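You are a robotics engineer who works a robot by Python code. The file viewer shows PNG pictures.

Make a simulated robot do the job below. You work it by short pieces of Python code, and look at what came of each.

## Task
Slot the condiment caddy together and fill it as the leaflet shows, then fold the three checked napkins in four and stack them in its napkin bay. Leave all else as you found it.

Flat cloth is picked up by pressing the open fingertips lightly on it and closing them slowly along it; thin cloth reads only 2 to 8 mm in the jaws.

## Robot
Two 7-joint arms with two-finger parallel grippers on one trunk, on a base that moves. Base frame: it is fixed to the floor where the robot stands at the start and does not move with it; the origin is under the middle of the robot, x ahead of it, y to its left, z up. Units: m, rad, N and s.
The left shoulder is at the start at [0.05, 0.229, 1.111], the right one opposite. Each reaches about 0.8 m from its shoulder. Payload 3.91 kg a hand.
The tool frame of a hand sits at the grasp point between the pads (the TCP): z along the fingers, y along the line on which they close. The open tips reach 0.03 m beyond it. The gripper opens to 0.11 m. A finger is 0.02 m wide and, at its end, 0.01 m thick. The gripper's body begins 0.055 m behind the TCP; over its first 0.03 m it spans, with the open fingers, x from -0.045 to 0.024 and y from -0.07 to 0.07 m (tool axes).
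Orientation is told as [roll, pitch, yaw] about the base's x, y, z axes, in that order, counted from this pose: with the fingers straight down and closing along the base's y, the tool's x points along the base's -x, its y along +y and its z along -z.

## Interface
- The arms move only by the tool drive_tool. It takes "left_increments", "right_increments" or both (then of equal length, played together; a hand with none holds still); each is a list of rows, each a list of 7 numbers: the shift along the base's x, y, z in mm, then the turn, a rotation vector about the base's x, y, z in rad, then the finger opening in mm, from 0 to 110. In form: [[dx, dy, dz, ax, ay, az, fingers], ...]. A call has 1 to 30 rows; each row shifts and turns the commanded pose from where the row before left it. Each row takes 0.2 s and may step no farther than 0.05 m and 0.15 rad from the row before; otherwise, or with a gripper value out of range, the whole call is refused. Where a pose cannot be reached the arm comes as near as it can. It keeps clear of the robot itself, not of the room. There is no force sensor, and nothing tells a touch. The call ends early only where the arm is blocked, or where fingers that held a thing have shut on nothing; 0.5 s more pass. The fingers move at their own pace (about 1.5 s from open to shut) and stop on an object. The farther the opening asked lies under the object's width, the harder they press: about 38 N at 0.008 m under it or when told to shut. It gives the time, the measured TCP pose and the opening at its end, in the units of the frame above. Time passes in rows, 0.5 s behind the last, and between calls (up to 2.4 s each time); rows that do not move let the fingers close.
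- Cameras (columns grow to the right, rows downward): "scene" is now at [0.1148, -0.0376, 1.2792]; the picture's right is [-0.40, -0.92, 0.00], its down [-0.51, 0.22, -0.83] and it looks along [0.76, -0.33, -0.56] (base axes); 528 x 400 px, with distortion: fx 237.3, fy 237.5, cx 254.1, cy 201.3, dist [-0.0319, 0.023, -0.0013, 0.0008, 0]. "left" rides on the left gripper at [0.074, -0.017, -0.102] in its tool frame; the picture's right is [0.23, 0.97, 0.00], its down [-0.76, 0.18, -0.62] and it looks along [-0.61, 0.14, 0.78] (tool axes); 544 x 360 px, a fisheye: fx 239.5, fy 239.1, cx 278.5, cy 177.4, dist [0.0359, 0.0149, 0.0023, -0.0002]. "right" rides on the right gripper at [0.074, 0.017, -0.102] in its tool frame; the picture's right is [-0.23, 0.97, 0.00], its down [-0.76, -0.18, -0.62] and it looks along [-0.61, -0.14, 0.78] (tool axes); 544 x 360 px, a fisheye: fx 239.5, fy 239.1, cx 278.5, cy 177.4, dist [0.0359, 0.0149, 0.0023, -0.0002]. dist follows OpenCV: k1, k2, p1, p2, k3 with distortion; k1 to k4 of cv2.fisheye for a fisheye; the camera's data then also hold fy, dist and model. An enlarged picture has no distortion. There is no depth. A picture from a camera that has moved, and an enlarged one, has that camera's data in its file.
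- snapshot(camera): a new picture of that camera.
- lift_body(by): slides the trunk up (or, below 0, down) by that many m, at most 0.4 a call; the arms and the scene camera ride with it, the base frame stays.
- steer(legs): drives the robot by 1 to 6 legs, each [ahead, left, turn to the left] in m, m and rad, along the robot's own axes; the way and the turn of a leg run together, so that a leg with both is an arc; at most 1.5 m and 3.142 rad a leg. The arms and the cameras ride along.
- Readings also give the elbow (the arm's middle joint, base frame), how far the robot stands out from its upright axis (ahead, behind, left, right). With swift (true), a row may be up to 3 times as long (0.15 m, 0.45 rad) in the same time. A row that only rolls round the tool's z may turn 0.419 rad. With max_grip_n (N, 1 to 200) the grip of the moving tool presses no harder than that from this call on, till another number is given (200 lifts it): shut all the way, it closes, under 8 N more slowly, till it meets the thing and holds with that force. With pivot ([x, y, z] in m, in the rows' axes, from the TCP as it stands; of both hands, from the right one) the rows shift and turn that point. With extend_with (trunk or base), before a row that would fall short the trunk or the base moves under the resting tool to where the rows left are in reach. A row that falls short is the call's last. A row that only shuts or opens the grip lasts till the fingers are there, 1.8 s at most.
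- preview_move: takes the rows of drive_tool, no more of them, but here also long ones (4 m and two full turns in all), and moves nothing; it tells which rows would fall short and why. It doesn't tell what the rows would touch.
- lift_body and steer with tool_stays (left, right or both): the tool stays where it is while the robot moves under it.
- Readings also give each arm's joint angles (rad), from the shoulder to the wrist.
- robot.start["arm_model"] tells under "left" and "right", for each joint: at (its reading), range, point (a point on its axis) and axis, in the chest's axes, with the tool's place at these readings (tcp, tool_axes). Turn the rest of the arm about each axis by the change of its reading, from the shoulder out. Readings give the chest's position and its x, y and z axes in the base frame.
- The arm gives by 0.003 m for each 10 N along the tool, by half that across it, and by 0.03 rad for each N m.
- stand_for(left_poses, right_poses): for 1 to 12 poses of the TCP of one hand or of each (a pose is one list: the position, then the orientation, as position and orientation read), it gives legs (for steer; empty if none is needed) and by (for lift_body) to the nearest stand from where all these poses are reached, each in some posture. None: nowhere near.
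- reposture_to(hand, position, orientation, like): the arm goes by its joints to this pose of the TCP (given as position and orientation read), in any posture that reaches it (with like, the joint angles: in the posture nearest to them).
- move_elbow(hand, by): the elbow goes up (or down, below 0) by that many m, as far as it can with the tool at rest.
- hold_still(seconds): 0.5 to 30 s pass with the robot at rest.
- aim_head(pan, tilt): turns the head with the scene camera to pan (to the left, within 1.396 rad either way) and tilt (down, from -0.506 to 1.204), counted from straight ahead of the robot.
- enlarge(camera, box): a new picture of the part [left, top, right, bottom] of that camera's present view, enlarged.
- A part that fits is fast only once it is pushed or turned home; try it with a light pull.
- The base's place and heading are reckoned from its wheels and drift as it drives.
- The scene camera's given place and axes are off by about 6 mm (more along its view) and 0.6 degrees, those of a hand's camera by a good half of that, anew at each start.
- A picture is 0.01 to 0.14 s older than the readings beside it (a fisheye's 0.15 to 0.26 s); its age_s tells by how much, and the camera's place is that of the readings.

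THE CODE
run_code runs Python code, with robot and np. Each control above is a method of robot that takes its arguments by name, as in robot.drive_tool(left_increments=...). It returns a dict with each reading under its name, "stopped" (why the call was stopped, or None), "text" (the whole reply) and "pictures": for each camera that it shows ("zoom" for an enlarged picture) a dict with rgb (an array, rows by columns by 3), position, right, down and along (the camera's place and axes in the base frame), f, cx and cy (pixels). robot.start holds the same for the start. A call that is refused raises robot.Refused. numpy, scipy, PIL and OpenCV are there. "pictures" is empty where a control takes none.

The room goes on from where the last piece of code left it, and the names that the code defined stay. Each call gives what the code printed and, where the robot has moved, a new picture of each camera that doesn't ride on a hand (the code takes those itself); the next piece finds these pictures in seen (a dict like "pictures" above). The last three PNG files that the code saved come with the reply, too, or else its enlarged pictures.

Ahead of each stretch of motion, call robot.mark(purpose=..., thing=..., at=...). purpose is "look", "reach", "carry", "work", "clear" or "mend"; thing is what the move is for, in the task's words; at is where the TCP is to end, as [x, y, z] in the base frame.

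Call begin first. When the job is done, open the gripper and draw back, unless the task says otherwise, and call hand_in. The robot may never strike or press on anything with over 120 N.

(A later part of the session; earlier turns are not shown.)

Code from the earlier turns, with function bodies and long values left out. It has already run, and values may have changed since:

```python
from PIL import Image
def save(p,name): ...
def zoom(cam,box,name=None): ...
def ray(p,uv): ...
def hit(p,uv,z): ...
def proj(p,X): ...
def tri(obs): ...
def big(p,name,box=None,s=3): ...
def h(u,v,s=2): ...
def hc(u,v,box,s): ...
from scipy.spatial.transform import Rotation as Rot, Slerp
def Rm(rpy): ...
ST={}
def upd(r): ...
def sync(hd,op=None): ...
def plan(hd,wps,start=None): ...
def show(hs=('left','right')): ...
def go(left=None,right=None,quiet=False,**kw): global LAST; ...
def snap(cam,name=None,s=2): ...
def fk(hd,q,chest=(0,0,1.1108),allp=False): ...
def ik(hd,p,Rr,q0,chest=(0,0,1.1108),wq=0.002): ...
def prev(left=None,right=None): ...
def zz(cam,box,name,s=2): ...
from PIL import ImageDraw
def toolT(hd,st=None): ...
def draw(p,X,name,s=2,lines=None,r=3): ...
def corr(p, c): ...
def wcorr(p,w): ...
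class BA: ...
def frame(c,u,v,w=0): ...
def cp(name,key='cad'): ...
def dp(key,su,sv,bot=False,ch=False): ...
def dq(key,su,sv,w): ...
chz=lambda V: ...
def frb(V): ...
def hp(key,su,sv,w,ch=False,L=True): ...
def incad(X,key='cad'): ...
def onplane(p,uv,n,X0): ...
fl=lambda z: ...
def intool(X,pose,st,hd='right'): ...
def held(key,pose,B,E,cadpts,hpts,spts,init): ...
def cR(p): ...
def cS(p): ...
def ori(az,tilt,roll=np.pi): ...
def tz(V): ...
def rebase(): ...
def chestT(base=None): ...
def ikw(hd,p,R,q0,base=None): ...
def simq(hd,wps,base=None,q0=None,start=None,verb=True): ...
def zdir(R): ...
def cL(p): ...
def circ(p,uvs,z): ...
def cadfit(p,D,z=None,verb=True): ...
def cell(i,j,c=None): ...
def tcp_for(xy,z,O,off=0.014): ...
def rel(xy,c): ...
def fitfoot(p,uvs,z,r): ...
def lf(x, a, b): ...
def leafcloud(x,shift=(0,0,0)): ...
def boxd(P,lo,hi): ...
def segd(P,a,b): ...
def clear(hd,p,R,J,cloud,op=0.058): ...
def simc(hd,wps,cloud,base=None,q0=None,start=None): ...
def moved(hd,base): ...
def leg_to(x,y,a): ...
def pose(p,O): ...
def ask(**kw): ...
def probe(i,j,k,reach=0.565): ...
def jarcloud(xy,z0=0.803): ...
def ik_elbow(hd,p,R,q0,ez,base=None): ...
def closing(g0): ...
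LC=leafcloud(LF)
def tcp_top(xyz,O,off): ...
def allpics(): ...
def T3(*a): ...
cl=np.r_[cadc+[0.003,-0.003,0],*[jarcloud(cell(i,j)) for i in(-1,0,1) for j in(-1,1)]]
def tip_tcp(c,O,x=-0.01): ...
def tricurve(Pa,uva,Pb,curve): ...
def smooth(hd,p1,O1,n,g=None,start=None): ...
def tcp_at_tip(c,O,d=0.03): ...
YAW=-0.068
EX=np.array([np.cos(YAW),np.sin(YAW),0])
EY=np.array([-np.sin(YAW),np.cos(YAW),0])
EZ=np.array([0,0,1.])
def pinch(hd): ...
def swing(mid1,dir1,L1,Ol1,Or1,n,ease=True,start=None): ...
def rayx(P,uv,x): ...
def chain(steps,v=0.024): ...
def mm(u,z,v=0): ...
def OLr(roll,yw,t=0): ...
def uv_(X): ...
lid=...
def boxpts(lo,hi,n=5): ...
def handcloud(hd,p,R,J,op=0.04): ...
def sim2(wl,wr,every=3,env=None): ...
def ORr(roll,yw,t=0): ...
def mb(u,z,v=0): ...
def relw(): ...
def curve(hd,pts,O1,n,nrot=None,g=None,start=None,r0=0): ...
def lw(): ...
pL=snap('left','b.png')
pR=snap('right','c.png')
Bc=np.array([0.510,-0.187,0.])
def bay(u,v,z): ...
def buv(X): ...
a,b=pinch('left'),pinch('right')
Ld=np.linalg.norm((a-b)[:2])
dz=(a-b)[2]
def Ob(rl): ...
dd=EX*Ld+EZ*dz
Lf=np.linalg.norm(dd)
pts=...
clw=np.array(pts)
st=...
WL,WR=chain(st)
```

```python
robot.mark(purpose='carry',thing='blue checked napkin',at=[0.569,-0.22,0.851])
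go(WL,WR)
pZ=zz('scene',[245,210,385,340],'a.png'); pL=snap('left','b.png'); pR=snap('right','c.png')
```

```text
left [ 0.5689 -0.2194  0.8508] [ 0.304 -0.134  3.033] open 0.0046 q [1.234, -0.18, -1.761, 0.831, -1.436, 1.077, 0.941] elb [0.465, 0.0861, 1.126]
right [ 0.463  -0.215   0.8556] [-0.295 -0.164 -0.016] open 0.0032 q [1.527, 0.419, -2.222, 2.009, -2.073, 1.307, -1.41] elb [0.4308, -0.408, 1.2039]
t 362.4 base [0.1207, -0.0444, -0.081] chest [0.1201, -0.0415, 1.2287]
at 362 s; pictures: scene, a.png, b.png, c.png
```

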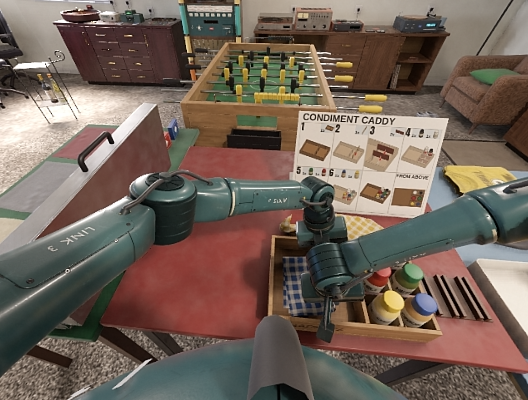

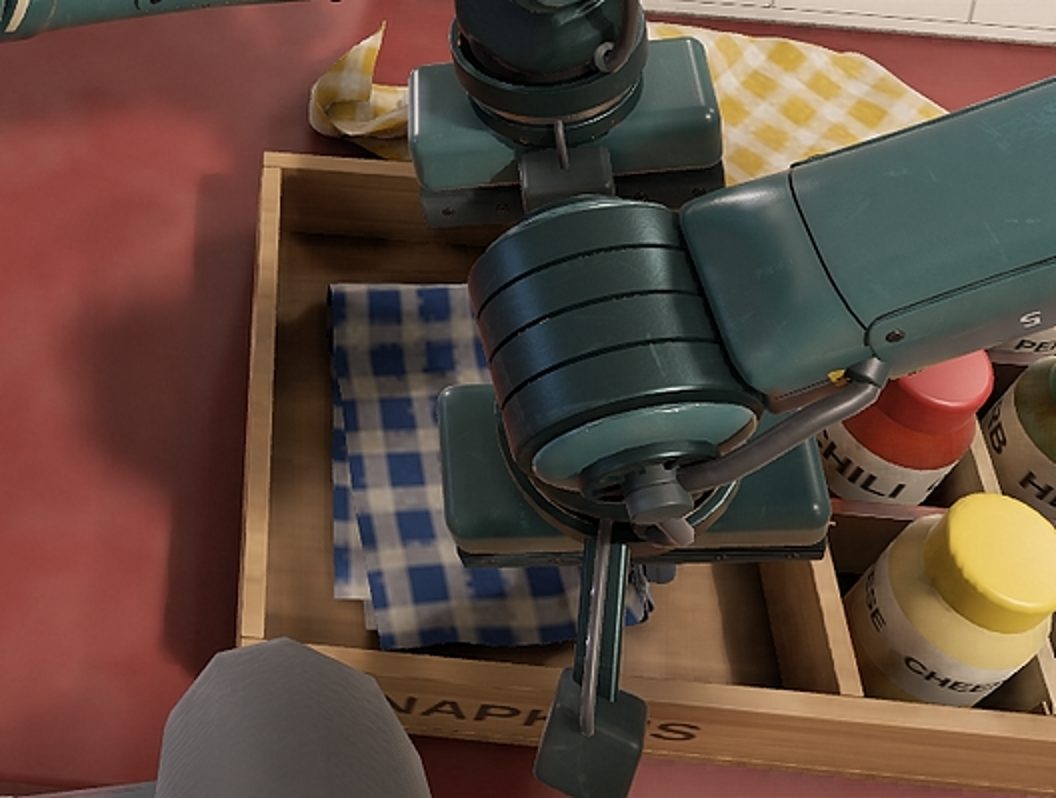

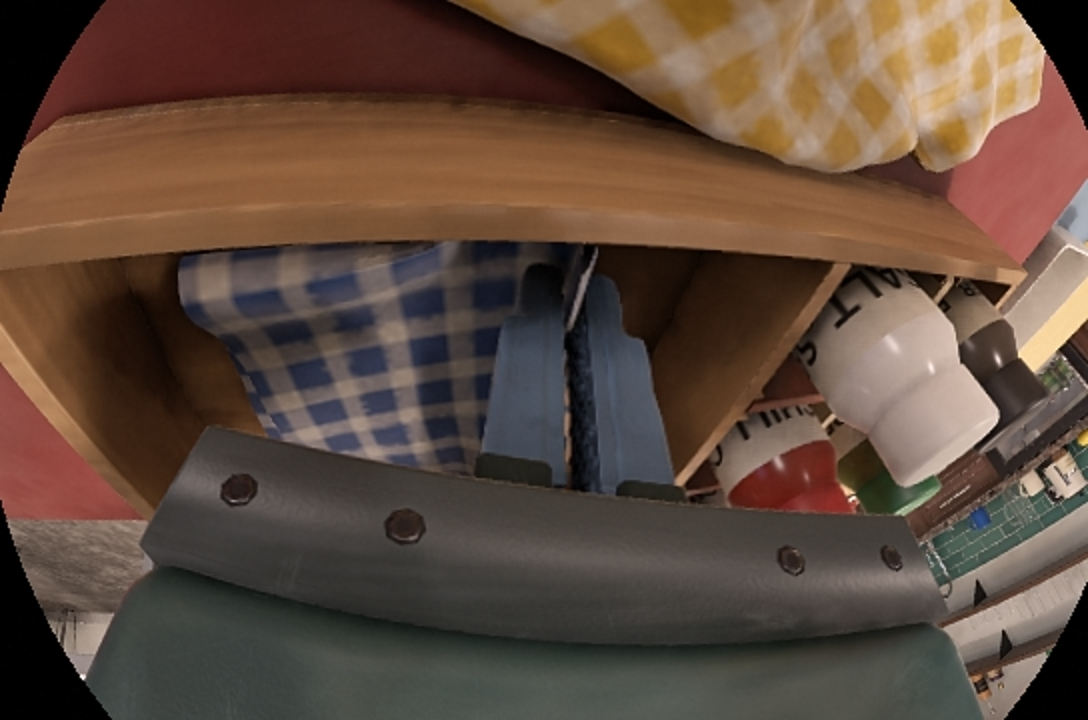

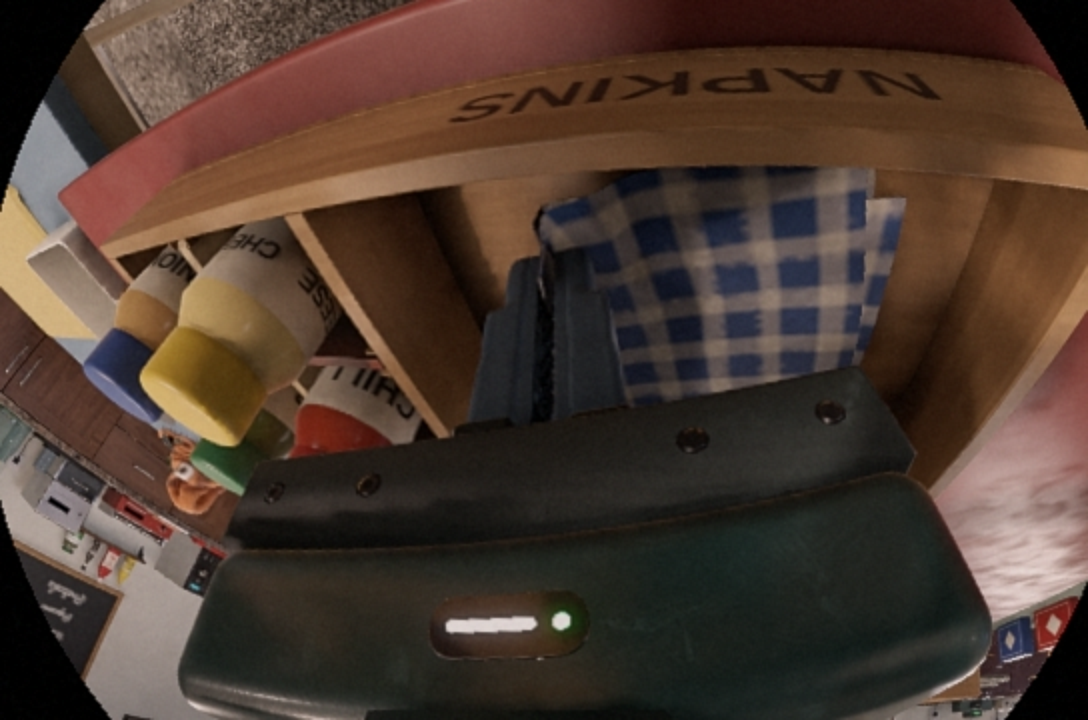

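```python
def rel2(): return [dict(g=20,n=1),dict(d=-EY*0.012+EZ*0.002,n=1),dict(d=-EY*0.012+EZ*0.009,n=1),dict(d=-EY*0.006+EZ*0.018,n=1),dict(d=EZ*0.028,n=1),dict(d=EZ*0.03,n=1)]
sim2(rel2(),rel2(),1,np.r_[clw,lid,LC])
```

```text
1 L [ 0.569 -0.22   0.851] [ 1.2 -0.2 -1.8  0.8 -1.4  1.1  0.9] R [ 0.463 -0.213  0.856] [ 1.5  0.4 -2.2  2.  -2.1  1.3 -1.4] err 0.0 hh 0.024 box Lenv 0.029 body Renv 0.032 fing
2 L [ 0.568 -0.232  0.853] [ 1.2 -0.2 -1.8  0.8 -1.4  1.1  0.9] R [ 0.462 -0.225  0.858] [ 1.5  0.4 -2.2  2.  -2.1  1.3 -1.4] err 0.0 hh 0.024 box Lenv 0.020 fing Renv 0.021 fing
3 L [ 0.567 -0.244  0.862] [ 1.2 -0.3 -1.7  0.7 -1.4  1.1  0.9] R [ 0.461 -0.237  0.867] [ 1.6  0.5 -2.2  2.1 -2.1  1.3 -1.4] err 0.0 hh 0.024 box Lenv 0.011 fing Renv 0.010 fing
4 L [ 0.567 -0.25   0.88 ] [ 1.3 -0.3 -1.7  0.7 -1.4  1.1  1. ] R [ 0.461 -0.243  0.885] [ 1.6  0.5 -2.2  2.1 -2.   1.3 -1.5] err 0.0 hh 0.024 box Lenv 0.007 fing Renv 0.011 fing
5 L [ 0.567 -0.25   0.908] [ 1.3 -0.2 -1.7  0.8 -1.4  1.2  1. ] R [ 0.461 -0.243  0.913] [ 1.7  0.5 -2.2  2.2 -2.   1.4 -1.5] err 0.0 hh 0.024 box Lenv 0.020 fing Renv 0.022 fing
6 L [ 0.567 -0.25   0.938] [ 1.4 -0.2 -1.7  0.9 -1.4  1.2  1. ] R [ 0.461 -0.243  0.943] [ 1.7  0.6 -2.2  2.2 -1.9  1.4 -1.5] err 0.0 hh 0.024 box Lenv 0.021 fing Renv 0.024 fing
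at 362 s; pictures: none, as the robot has not moved
```

```python
def rel2(): return [dict(g=20,n=1),dict(d=-EY*0.011+EZ*0.002,n=1),dict(d=-EY*0.011+EZ*0.009,n=1),dict(d=-EY*0.004+EZ*0.018,n=1),dict(d=EZ*0.028,n=1),dict(d=EZ*0.03,n=1)]
robot.mark(purpose='clear',thing='blue checked napkin',at=[0.567,-0.246,0.938])
go(rel2(),rel2())
pZ=zz('scene',[245,210,385,340],'a.png'); pL=snap('left','b.png'); pR=snap('right','c.png')
```

```text
left [ 0.568  -0.2457  0.9386] [ 0.305 -0.136  3.034] open 0.0205 q [1.389, -0.206, -1.689, 0.902, -1.388, 1.194, 1.044] elb [0.4749, 0.077, 1.1721]
right [ 0.461  -0.2406  0.9426] [-0.302 -0.164 -0.017] open 0.0202 q [1.759, 0.56, -2.173, 2.197, -1.902, 1.381, -1.492] elb [0.4079, -0.4449, 1.2681]
t 364.4 base [0.1207, -0.0444, -0.081] chest [0.1201, -0.0416, 1.2281]
at 364 s; pictures: scene, a.png, b.png, c.png
```

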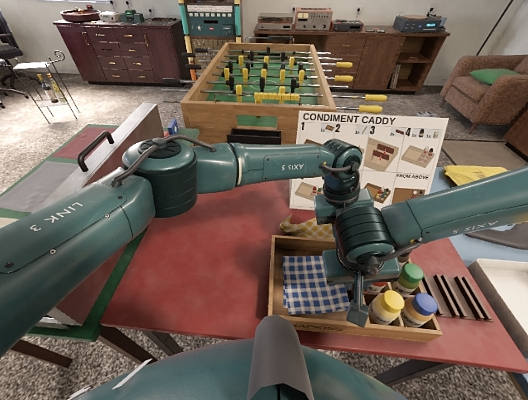

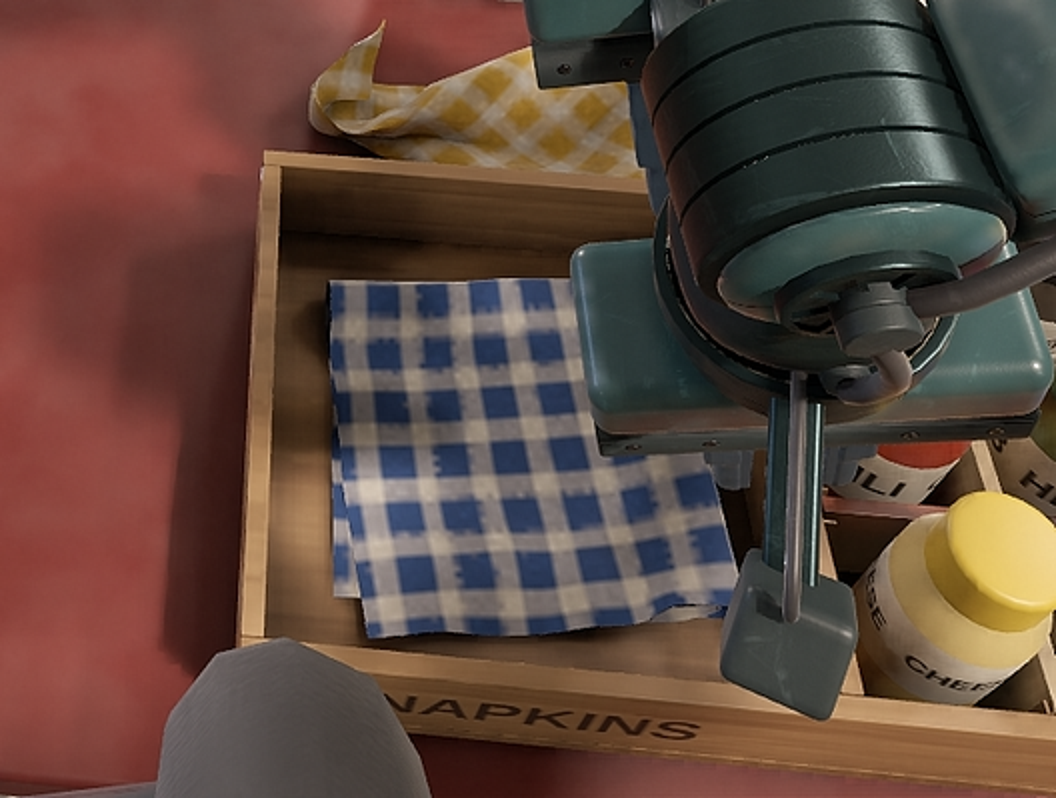

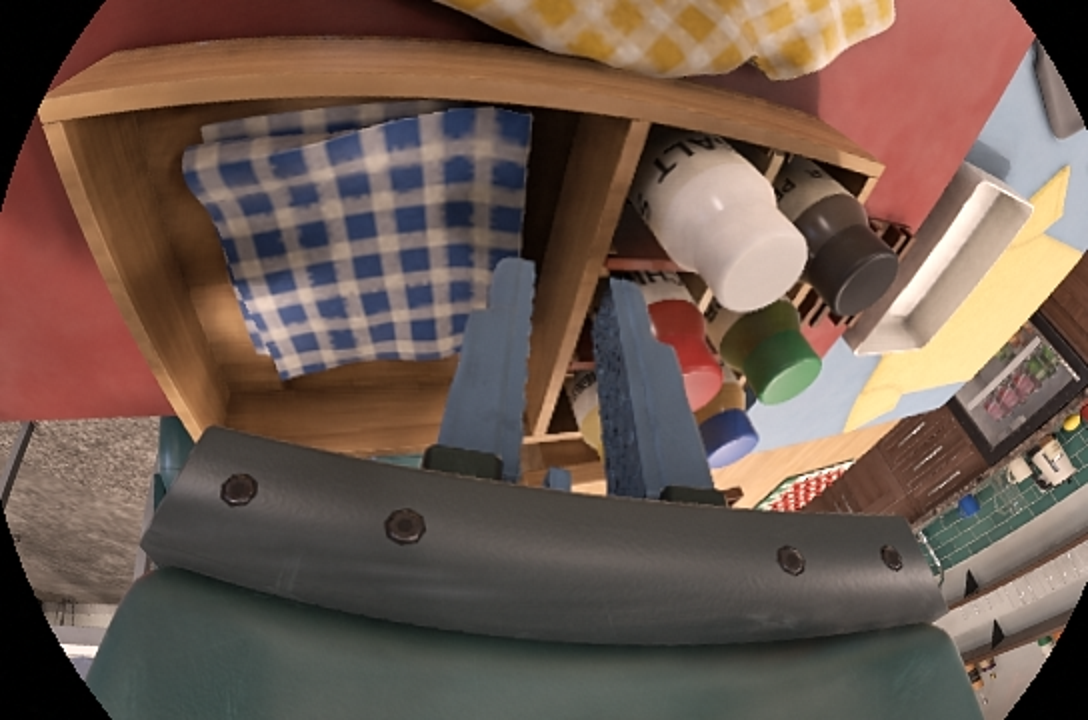

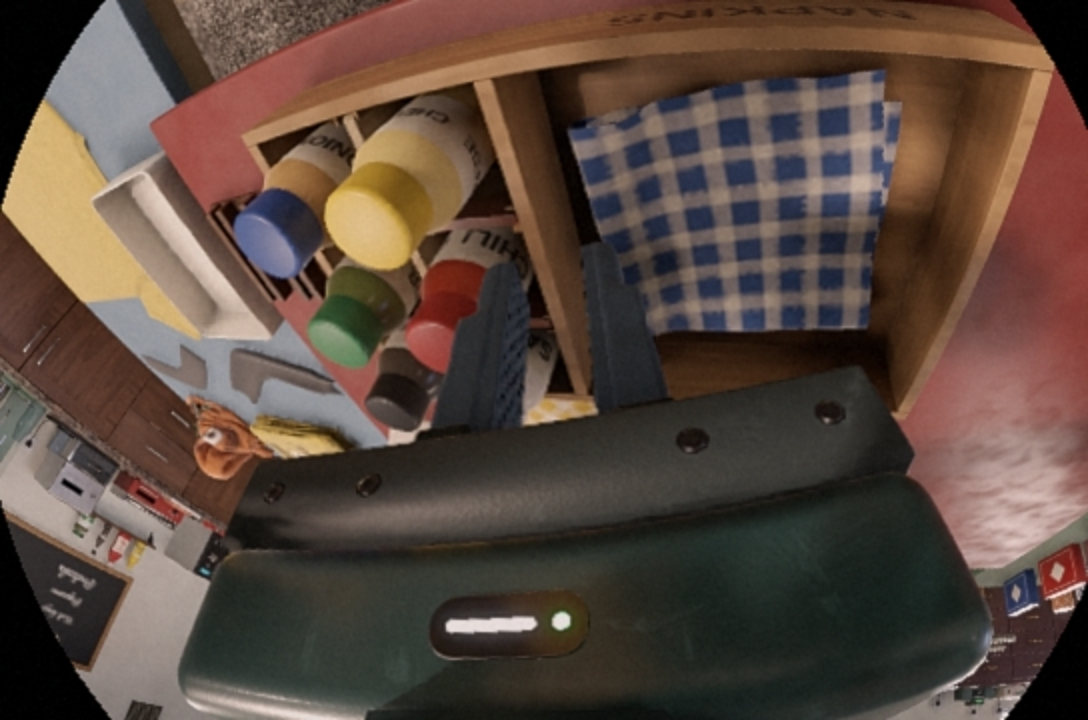

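```python
pY=zz('scene',[272,205,322,245],'a.png')
AP=allpics(); print(len(AP))
print(hit(cS(pY),h(400,200),0.83))
```

```text
355
[ 0.7182 -0.1486  0.83  ]
at 364 s; pictures: a.png
```

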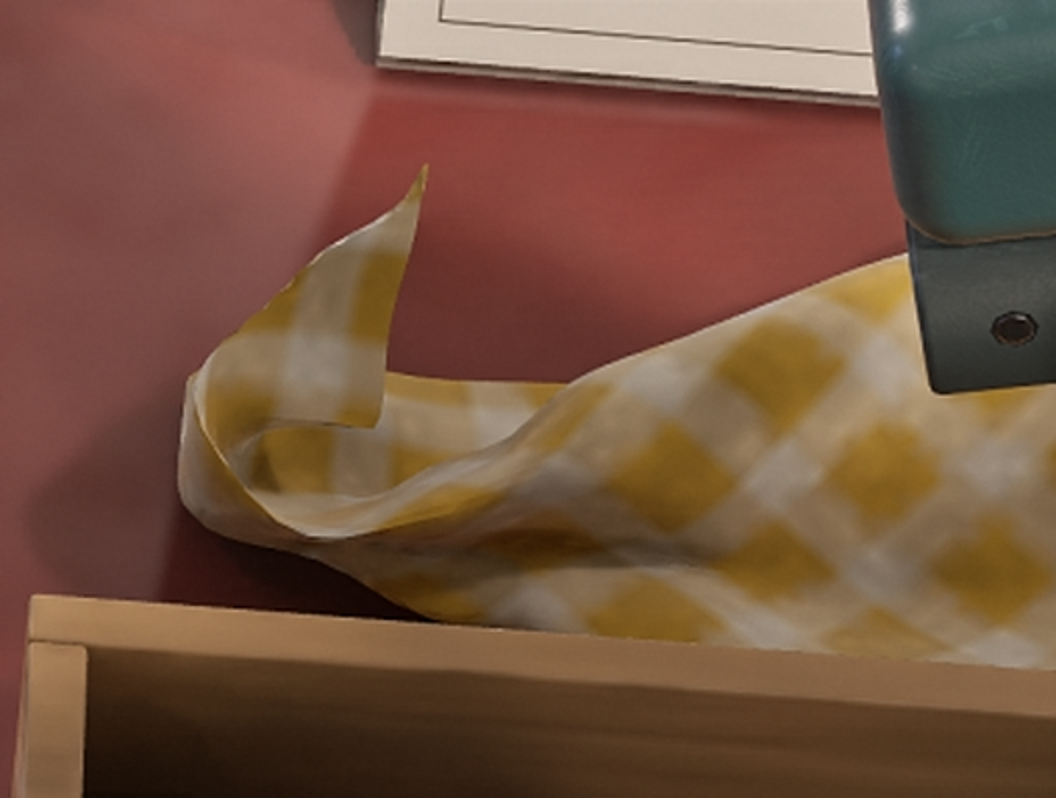

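```python
print([k for k in pL.keys()], [k for k in ST.keys()][:20])
def mkcam(hd,pos,rpy):
    p=pL if hd=='left' else pR
    p0=np.array(ST[hd+'_position']); R0=Rm(ST[hd+'_orientation']); R1=Rm(rpy) if not isinstance(rpy,Rot) else rpy; D=R1*R0.inv()
    q=dict(p); q['position']=np.array(pos)+D.apply(np.array(p['position'])-p0)
    for k in ('right','down','along'): q[k]=D.apply(np.array(p[k]))
    return q
r1=cR(mkcam('right',(0.5304,-0.0618,0.842),(0.161,0.298,-1.634))); r2=cR(mkcam('right',(0.4988,-0.0581,0.9209),(0.161,0.3,-1.635))); l1=cL(mkcam('left',(0.6381,0.0581,0.9701),(-0.004,-0.143,3.039)))
print(T3((cS(pY),(427,165)),(r1,(1018,368)),(r2,(942,307))))
print(T3((cS(pY),(427,165)),(r1,(1018,368)),(r2,(942,307)),(l1,(997,98))))
print(T3((cS(pY),(378,427)),(r1,(950,363)),(r2,(897,300))))
print(T3((cS(pY),(200,375)),(r1,(957,311)),(r2,(893,262))))
```

```text
['position', 'right', 'down', 'along', 'f', 'cx', 'cy', 'fy', 'dist', 'model', 'age_s', 'rgb'] ['stopped', 'clock', 'left_position', 'left_orientation', 'left_opening', 'left_joint angles', 'left_elbow', 'right_position', 'right_orientation', 'right_opening', 'right_joint angles', 'right_elbow', 'trunk travel left (down, up)', 'robot x, y, heading', 'stands out', 'chest position', 'chest axes', 'head pan, tilt', "right joints allow a turn about the tool's z of", "left joints allow a turn about the tool's z of"]
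(array([ 0.7297, -0.1521,  0.8279]), [0.0025, 0.0026, 0.002])
(array([ 0.7227, -0.1487,  0.8337]), [0.0039, 0.0025, 0.0022, 0.0015])
(array([ 0.6982, -0.1435,  0.8111]), [0.0073, 0.0022, 0.0056])
(array([ 0.6997, -0.1171,  0.8143]), [0.003, 0.0017, 0.0019])
at 364 s; pictures: none, as the robot has not moved
```

```python
for z in (0.80,0.85,0.9,0.95,1.0,1.03):
    m=np.abs(LC[:,2]-z)<0.012
    if m.any():
        P=LC[m]; k=P[:,1]>-0.19; print(z,P[k].min(0).round(3),P[k].max(0).round(3))
am=robot.start['arm_model']
for hd in am: 
    print(hd,[j['range'] for j in am[hd]['joints']] if 'joints' in am[hd] else am[hd].keys())
print(ST["left joints allow a turn about the tool's z of"],ST["right joints allow a turn about the tool's z of"])
```

```text
0.8 [ 0.771 -0.184  0.8  ] [ 0.778 -0.153  0.809]
0.85 [ 0.797 -0.185  0.845] [ 0.804 -0.155  0.854]
0.9 [ 0.823 -0.187  0.89 ] [ 0.835 -0.157  0.908]
0.95 [ 0.854 -0.189  0.944] [ 0.861 -0.159  0.953]
1.0 [ 0.88  -0.181  0.989] [ 0.892 -0.161  1.007]
1.03 [ 0.901 -0.182  1.025] [ 0.907 -0.162  1.034]
left dict_keys(['at', 'range', 'point', 'axis', 'slides', 'tcp', 'tool_axes'])
right dict_keys(['at', 'range', 'point', 'axis', 'slides', 'tcp', 'tool_axes'])
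[4.014, -1.92] [4.887, -1.571]
at 364 s; pictures: none, as the robot has not moved
```

```python
X=np.array([[0.655,-0.47,0.805]]); res=[]
for k,p in AP.items():
    try:
        d=X[0]-np.array(p['position']); 
        if d@np.array(p['along'])<0.3*np.linalg.norm(d): continue
        u,v=proj(p,X)[0]; H,W=p['rgb'].shape[:2]
        if not(15<u<W-15 and 15<v<H-15): continue
        sc=p['f']/np.linalg.norm(d); pat=p['rgb'][max(0,int(v-sc*0.03)):int(v+sc*0.03),max(0,int(u-sc*0.03)):int(u+sc*0.03)].astype(float)
        yl=((pat[...,0]>pat[...,2]+35)&(pat[...,1]>pat[...,2]+25)&(pat[...,1]>0.7*pat[...,0])).mean()
        res.append((sc,k,round(u),round(v),round(yl,2),np.round(p['position'],2)))
    except Exception as e: pass
res=[r for r in sorted(res,key=lambda r:-r[0]) if r[4]>0.1]
seenp=set(); out=[]
for r in res:
    key=tuple(r[5])
    if key in seenp: continue
    seenp.add(key); out.append(r)
for r in out[:16]: print(r)
tiles=[]
for r in out[:12]:
    p=AP[r[1]]; s=r[0]*0.13; im=Image.fromarray(p['rgb']).crop((int(r[2]-s),int(r[3]-s),int(r[2]+s),int(r[3]+s))).resize((300,300),Image.BICUBIC); ImageDraw.Draw(im).text((3,3),r[1],fill=(0,255,0)); tiles.append(np.array(im))
while len(tiles)<12: tiles.append(np.zeros((300,300,3),np.uint8))
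Image.fromarray(np.vstack([np.hstack(tiles[i:i+4]) for i in (0,4,8)])).save('a.png')
```

```text
(np.float64(1432.1417578822811), 'AP.e1', 243, 65, np.float64(0.14), array([ 0.09, -0.09,  1.28]))
(np.float64(1403.0533237229718), 'E15', 259, 126, np.float64(0.14), array([ 0.08, -0.08,  1.29]))
(np.float64(991.0594555711765), 'L27', 314, 144, np.float64(0.11), array([ 0.91, -0.05,  0.99]))
(np.float64(707.8789115875592), 'pL', 443, 24, np.float64(0.21), array([ 0.66, -0.21,  1.02]))
(np.float64(694.4982440542204), 'S3b', 353, 89, np.float64(0.18), array([ 0.12, -0.  ,  1.28]))
(np.float64(288.72512973583116), 's0', 305, 204, np.float64(0.13), array([ 0.12, -0.04,  1.27]))
(np.float64(282.89088077185284), 'S0', 306, 207, np.float64(0.13), array([ 0.11, -0.04,  1.28]))
(np.float64(277.0055994813334), 's1', 505, 280, np.float64(0.2), array([0.13, 0.02, 1.27]))
(np.float64(272.67535196045105), 'S1', 500, 282, np.float64(0.22), array([0.12, 0.02, 1.28]))
at 364 s; pictures: a.png
```

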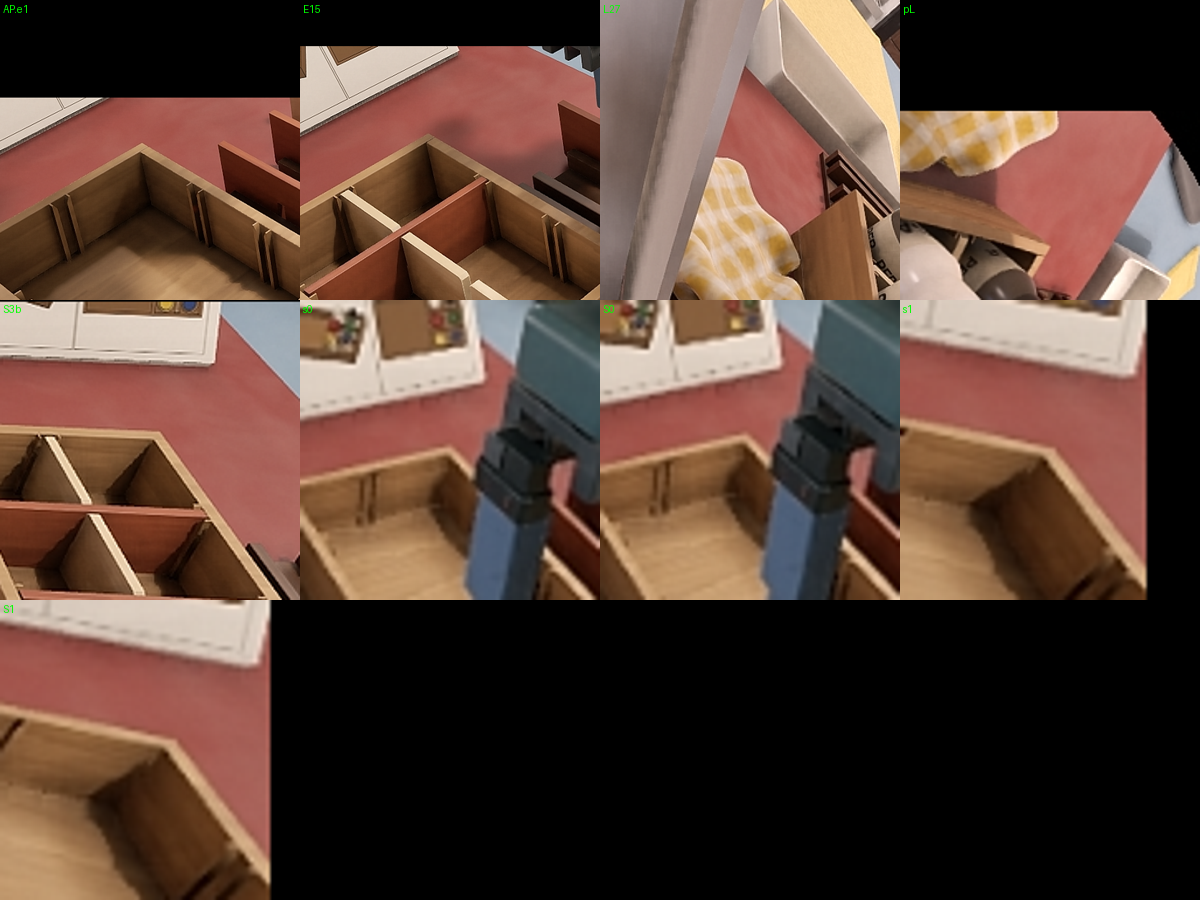

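```python
ENV=np.r_[clw,cl,lid,LC]
WL=curve('left',[(0.575,-0.12,0.98),(0.57,0.0,1.03),(0.56,0.09,1.08)],ori(-1.6,0.9),17,17,34)
WR=curve('right',[(0.47,-0.33,0.975),(0.56,-0.43,0.975),(0.65,-0.47,0.92)],ori(np.pi/2-0.1,0.05),17,17,40,r0=2)
print(max(np.linalg.norm(r[3:6]) for r in plan('left',WL)[0]),max(np.linalg.norm(r[3:6]) for r in plan('right',WR)[0]))
sim2(WL,WR,2,ENV)
```

```text
0.09844082102667163 0.1111944872248599
2 L [ 0.57  -0.22   0.946] [ 1.4 -0.1 -1.7  1.1 -1.5  1.1  1. ] R [ 0.462 -0.265  0.955] [ 1.8  0.7 -2.2  2.2 -1.9  1.4 -1.6] err 0.0 hh 0.019 box Lenv 0.032 fing Renv 0.023 fing
4 L [ 0.573 -0.182  0.958] [ 1.4  0.1 -1.7  1.4 -1.5  1.   0.9] R [ 0.465 -0.3    0.97 ] [ 1.9  0.8 -2.2  2.2 -1.8  1.4 -1.5] err 0.0 hh 0.016 body Lenv 0.059 fing Renv 0.028 fing
6 L [ 0.575 -0.137  0.974] [ 1.5  0.3 -1.7  1.6 -1.6  1.   0.7] R [ 0.473 -0.34   0.975] [ 1.9  0.9 -2.2  2.2 -1.8  1.4 -1.5] err 0.0 hh 0.054 body Lenv 0.072 fing Renv 0.030 fing
8 L [ 0.574 -0.086  0.993] [ 1.5  0.5 -1.7  1.7 -1.6  0.9  0.5] R [ 0.502 -0.382  0.975] [ 1.9  1.  -2.2  2.  -1.7  1.3 -1.5] err 0.0 hh 0.126 body Lenv 0.080 upper Renv 0.032 fing
10 L [ 0.572 -0.035  1.014] [ 1.4  0.7 -1.6  1.9 -1.5  0.9  0.2] R [ 0.544 -0.419  0.975] [ 1.9  1.  -2.2  1.8 -1.6  1.3 -1.6] err 0.0 hh 0.195 body Lenv 0.081 upper Renv 0.034 fing
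12 L [0.569 0.012 1.036] [ 1.4  0.9 -1.5  1.9 -1.4  0.9 -0.1] R [ 0.581 -0.443  0.97 ] [ 1.8  1.  -2.1  1.6 -1.5  1.3 -1.5] err 0.0 hh 0.258 fing Lenv 0.083 upper Renv 0.033 fing
14 L [0.565 0.05  1.056] [ 1.4  1.  -1.4  2.  -1.2  0.9 -0.5] R [ 0.614 -0.459  0.95 ] [ 1.7  0.9 -2.1  1.3 -1.4  1.2 -1.5] err 0.0 hh 0.328 fing Lenv 0.090 upper Renv 0.024 fing
16 L [0.561 0.08  1.074] [ 1.3  1.1 -1.4  1.9 -1.   1.  -0.8] R [ 0.64  -0.468  0.928] [ 1.6  0.8 -2.   1.1 -1.3  1.2 -1.4] err 0.0 hh 0.392 fing Lenv 0.092 wrist Renv 0.024 fing
17 L [0.56 0.09 1.08] [ 1.3  1.2 -1.3  1.9 -1.   1.  -1. ] R [ 0.65 -0.47  0.92] [ 1.6  0.8 -2.   1.  -1.3  1.2 -1.4] err 0.0 hh 0.428 fing Lenv 0.083 wrist Renv 0.030 fing
at 364 s; pictures: none, as the robot has not moved
```

```python
WR=curve('right',[(0.47,-0.33,0.98),(0.57,-0.43,0.985),(0.655,-0.47,0.925)],ori(np.pi/2-0.1,0.05),17,17,40,r0=2)
robot.mark(purpose='reach',thing='yellow checked napkin',at=[0.655,-0.47,0.925])
go(WL,WR)
pS=snap('scene'); pZ=zz('scene',[270,200,420,270],'a.png'); pR=snap('right','b.png'); pRz=zz('right',[190,20,370,170],'c.png')
```

```text
left [0.5608 0.0908 1.0805] [-0.005  0.899  1.543] open 0.0335 q [1.337, 1.164, -1.379, 1.927, -0.956, 0.974, -0.984] elb [0.347, 0.448, 1.1971]
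right [ 0.656  -0.4725  0.9244] [ 0.002  0.049 -1.676] open 0.0402 q [1.571, 0.759, -2.016, 0.993, -1.265, 1.19, -1.377] elb [0.3731, -0.4919, 1.2178]
t 368.3 base [0.1207, -0.0444, -0.081] chest [0.1201, -0.0414, 1.2264]
at 368 s; pictures: scene, a.png, b.png, c.png
```

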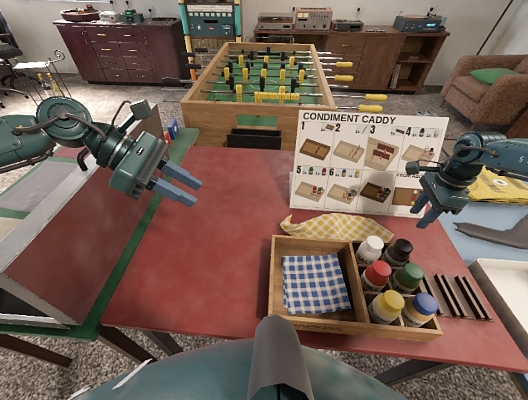

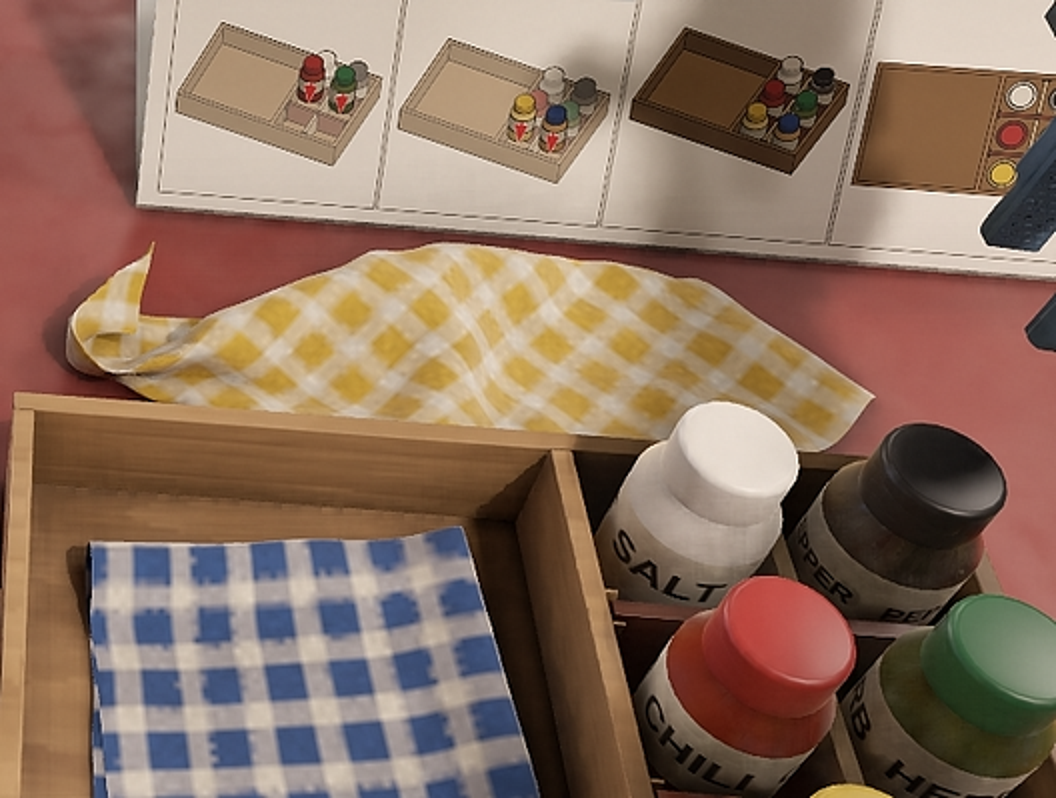

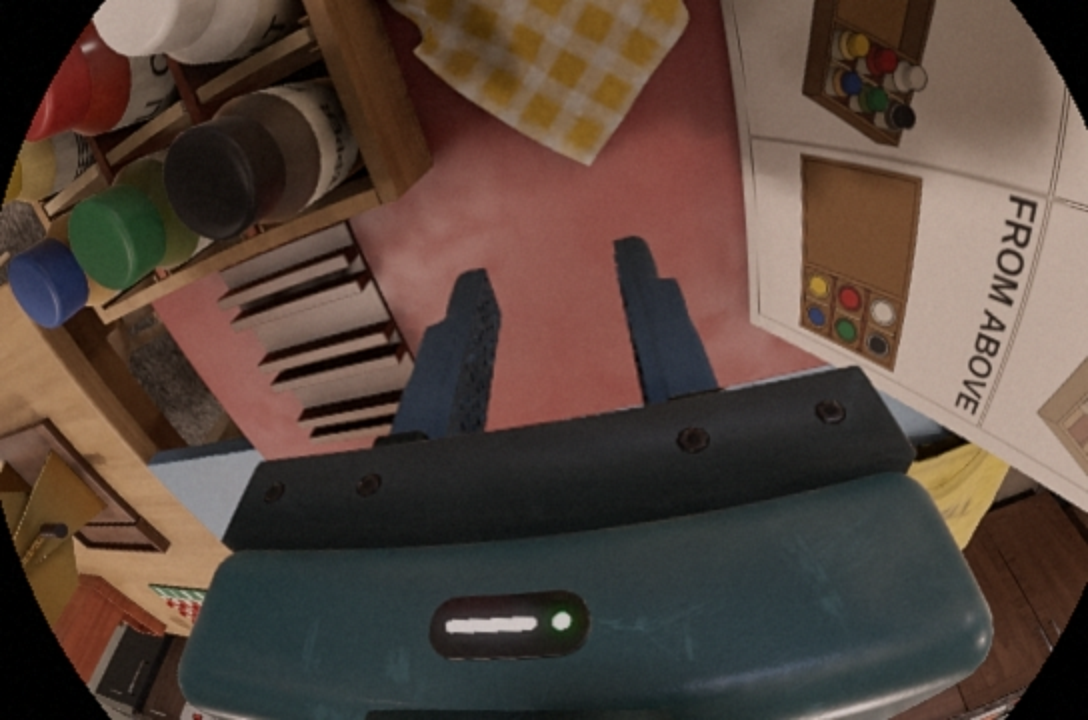

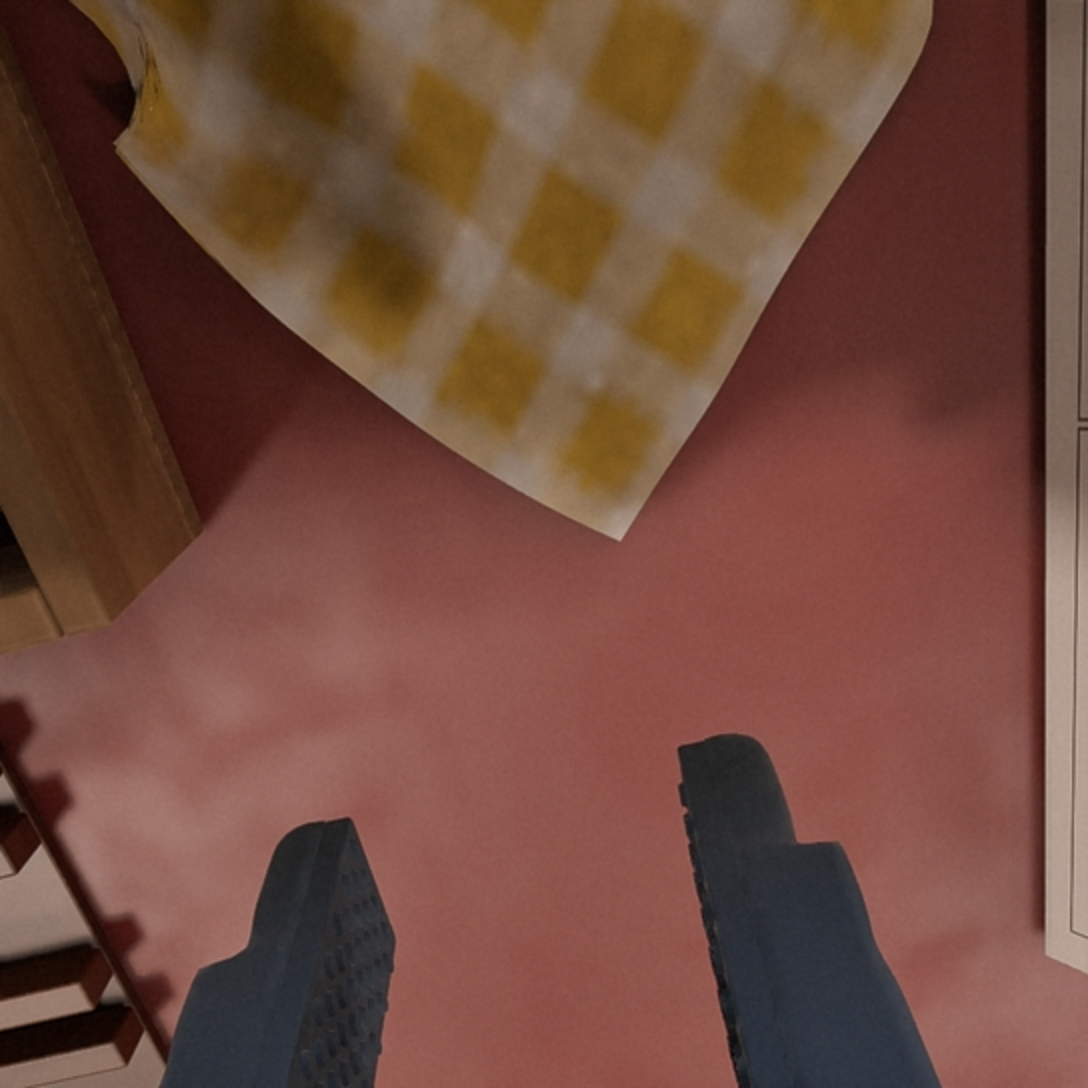

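```python
print(T3((cR(pRz),(620,541)),(cS(pZ),(875,397))))
C=hit(cR(pRz),h(620,541),0.804); E1=hit(cR(pRz),h(330,362),0.804); E2=hit(cR(pRz),h(790,265),0.804)
e1=(E1-C)/np.linalg.norm(E1-C); e2=(E2-C)/np.linalg.norm(E2-C); dg=(e1+e2)/np.linalg.norm(e1+e2); az=np.arctan2(dg[1],dg[0]); print(C,e1,e2,np.degrees(np.arccos(e1@e2)),az)
Oy=ori(az,0.03); tp=C+dg*0.028; tp[2]=0.8005; Py=tcp_at_tip(tp,Oy); print(Py)
simc('right',[dict(p=Py+EZ*0.03,o=Oy),dict(p=Py)],np.r_[clw,cl,LC])
draw(cR(pR),np.array([tp+np.cross(EZ,dg)*s*0.02+dg*t*0.01 for s in(-1,1) for t in (-1,1)]),'a.png')
```

```text
(array([ 0.6749, -0.4619,  0.7946]), [0.0008, 0.0008])
[ 0.6748 -0.4603  0.804 ] [-0.6608  0.7506  0.    ] [0.7671 0.6415 0.    ] 91.45535740340662 1.4945519311180013
[ 0.6768 -0.4332  0.8305]
[ 0.677 -0.433  0.86 ] [ 1.42  0.57 -2.01  0.8  -1.25  1.11 -1.41] 0.0 elb [ 0.4  -0.45  1.18] wr [ 0.68 -0.44  1.05] 0.015 body
[ 0.677 -0.433  0.83 ] [ 1.34  0.52 -1.99  0.69 -1.23  1.08 -1.46] 0.0 elb [ 0.41 -0.43  1.16] wr [ 0.68 -0.44  1.02] 0.011 body
at 368 s; pictures: a.png
```

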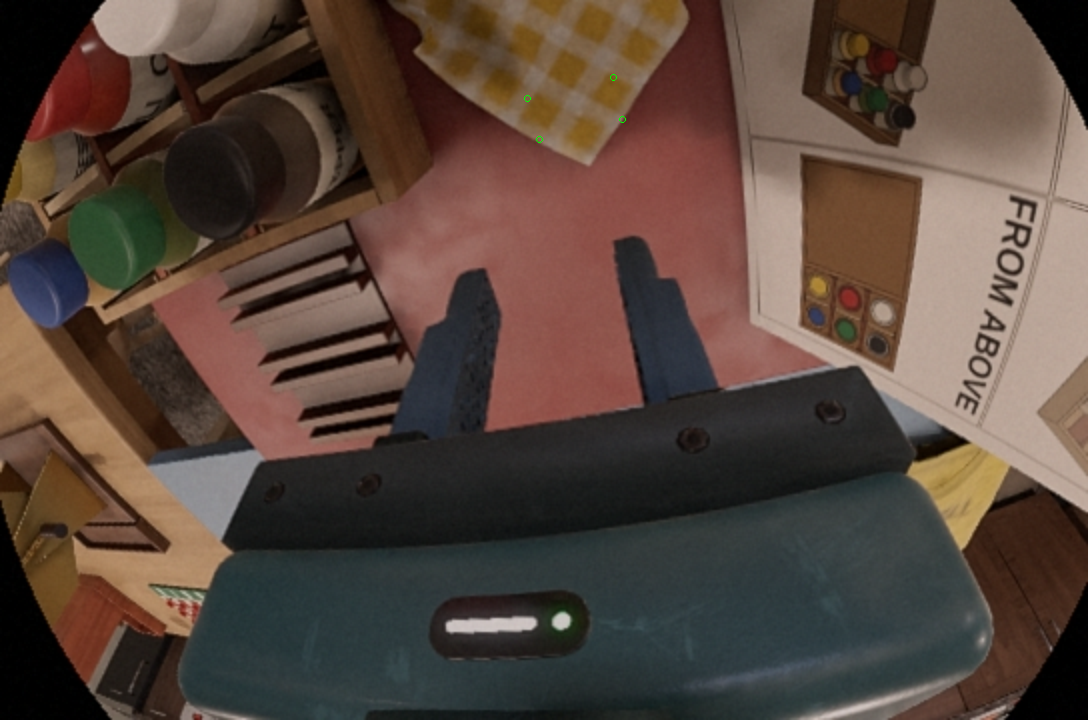

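```python
C=hit(cR(pRz),h(620,541),0.80); tp=C+dg*0.029; tp[2]=0.7985; Py=tcp_at_tip(tp,Oy); print(Py)
robot.mark(purpose='reach',thing='yellow checked napkin',at=[float(x) for x in Py])
go(right=[dict(p=Py+EZ*0.05+np.array([-0.004,-0.01,0]),o=Oy,n=2),dict(p=Py+EZ*0.02,n=1),dict(p=Py+EZ*0.007,n=1),dict(p=Py,n=1)])
pRz=zz('right',[205,50,345,190],'a.png')
```

```text
[ 0.6768 -0.4332  0.8285]
right [ 0.6779 -0.4351  0.8328] [ 0.005  0.033 -1.648] open 0.0402 q [1.344, 0.52, -2.007, 0.674, -1.21, 1.07, -1.475] elb [0.4091, -0.4331, 1.158]
t 369.6 base [0.1206, -0.0444, -0.081] chest [0.1189, -0.0408, 1.2286]
at 370 s; pictures: scene, a.png
```

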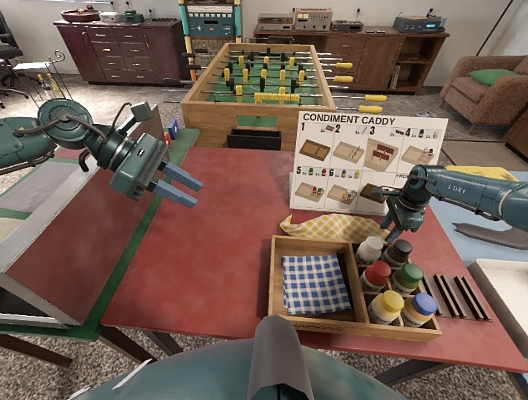

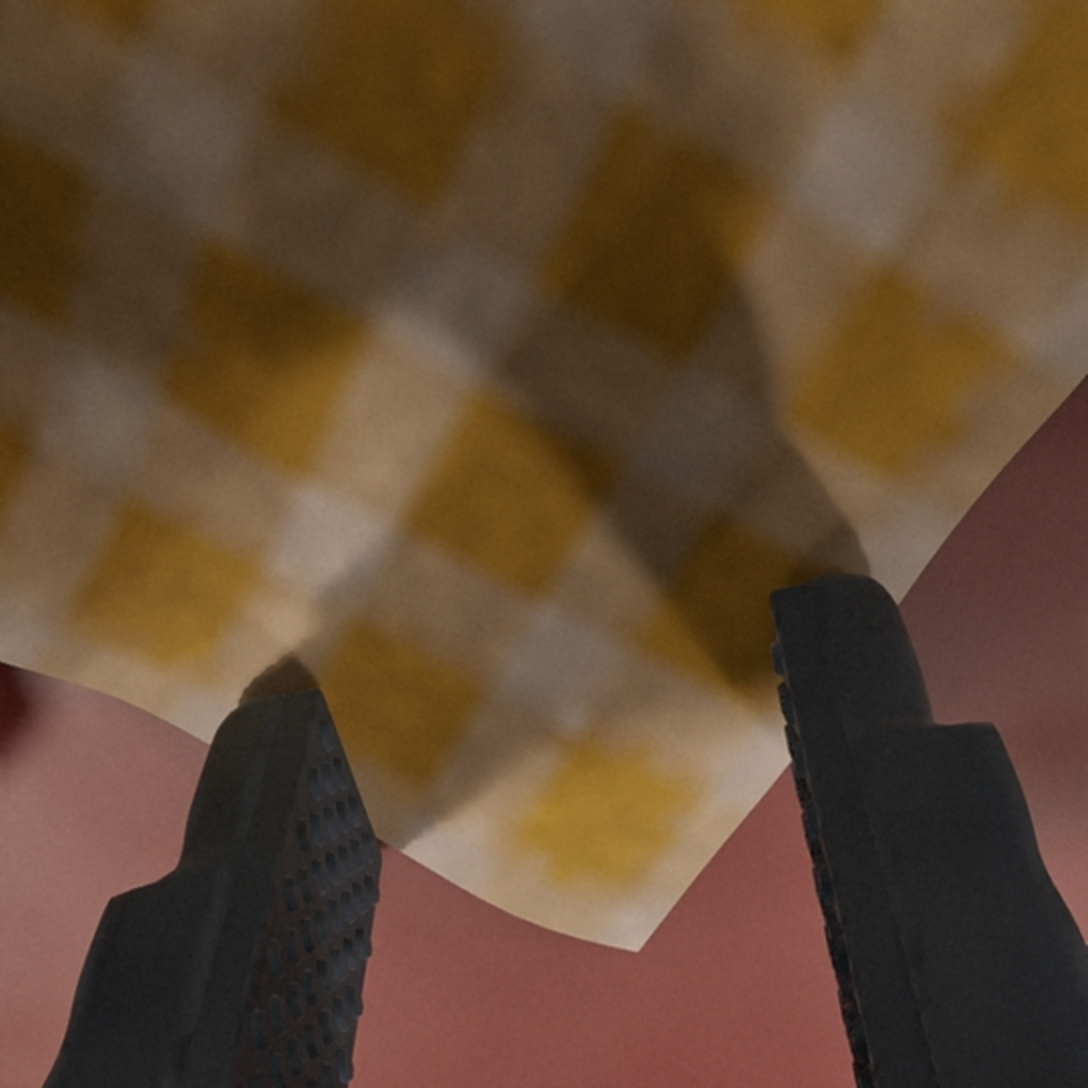

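```python
w=closing(40); w[0]['d']=EZ*0.0015
go(right=w)
pRz=zz('right',[205,50,345,190],'a.png')
```

```text
right [ 0.6786 -0.4351  0.8329] [ 0.007  0.028 -1.651] open 0.0019 q [1.349, 0.522, -2.011, 0.684, -1.218, 1.066, -1.461] elb [0.4088, -0.434, 1.159]
t 371.9 base [0.1207, -0.0444, -0.081] chest [0.1195, -0.0414, 1.2282]
at 372 s; pictures: scene, a.png
```

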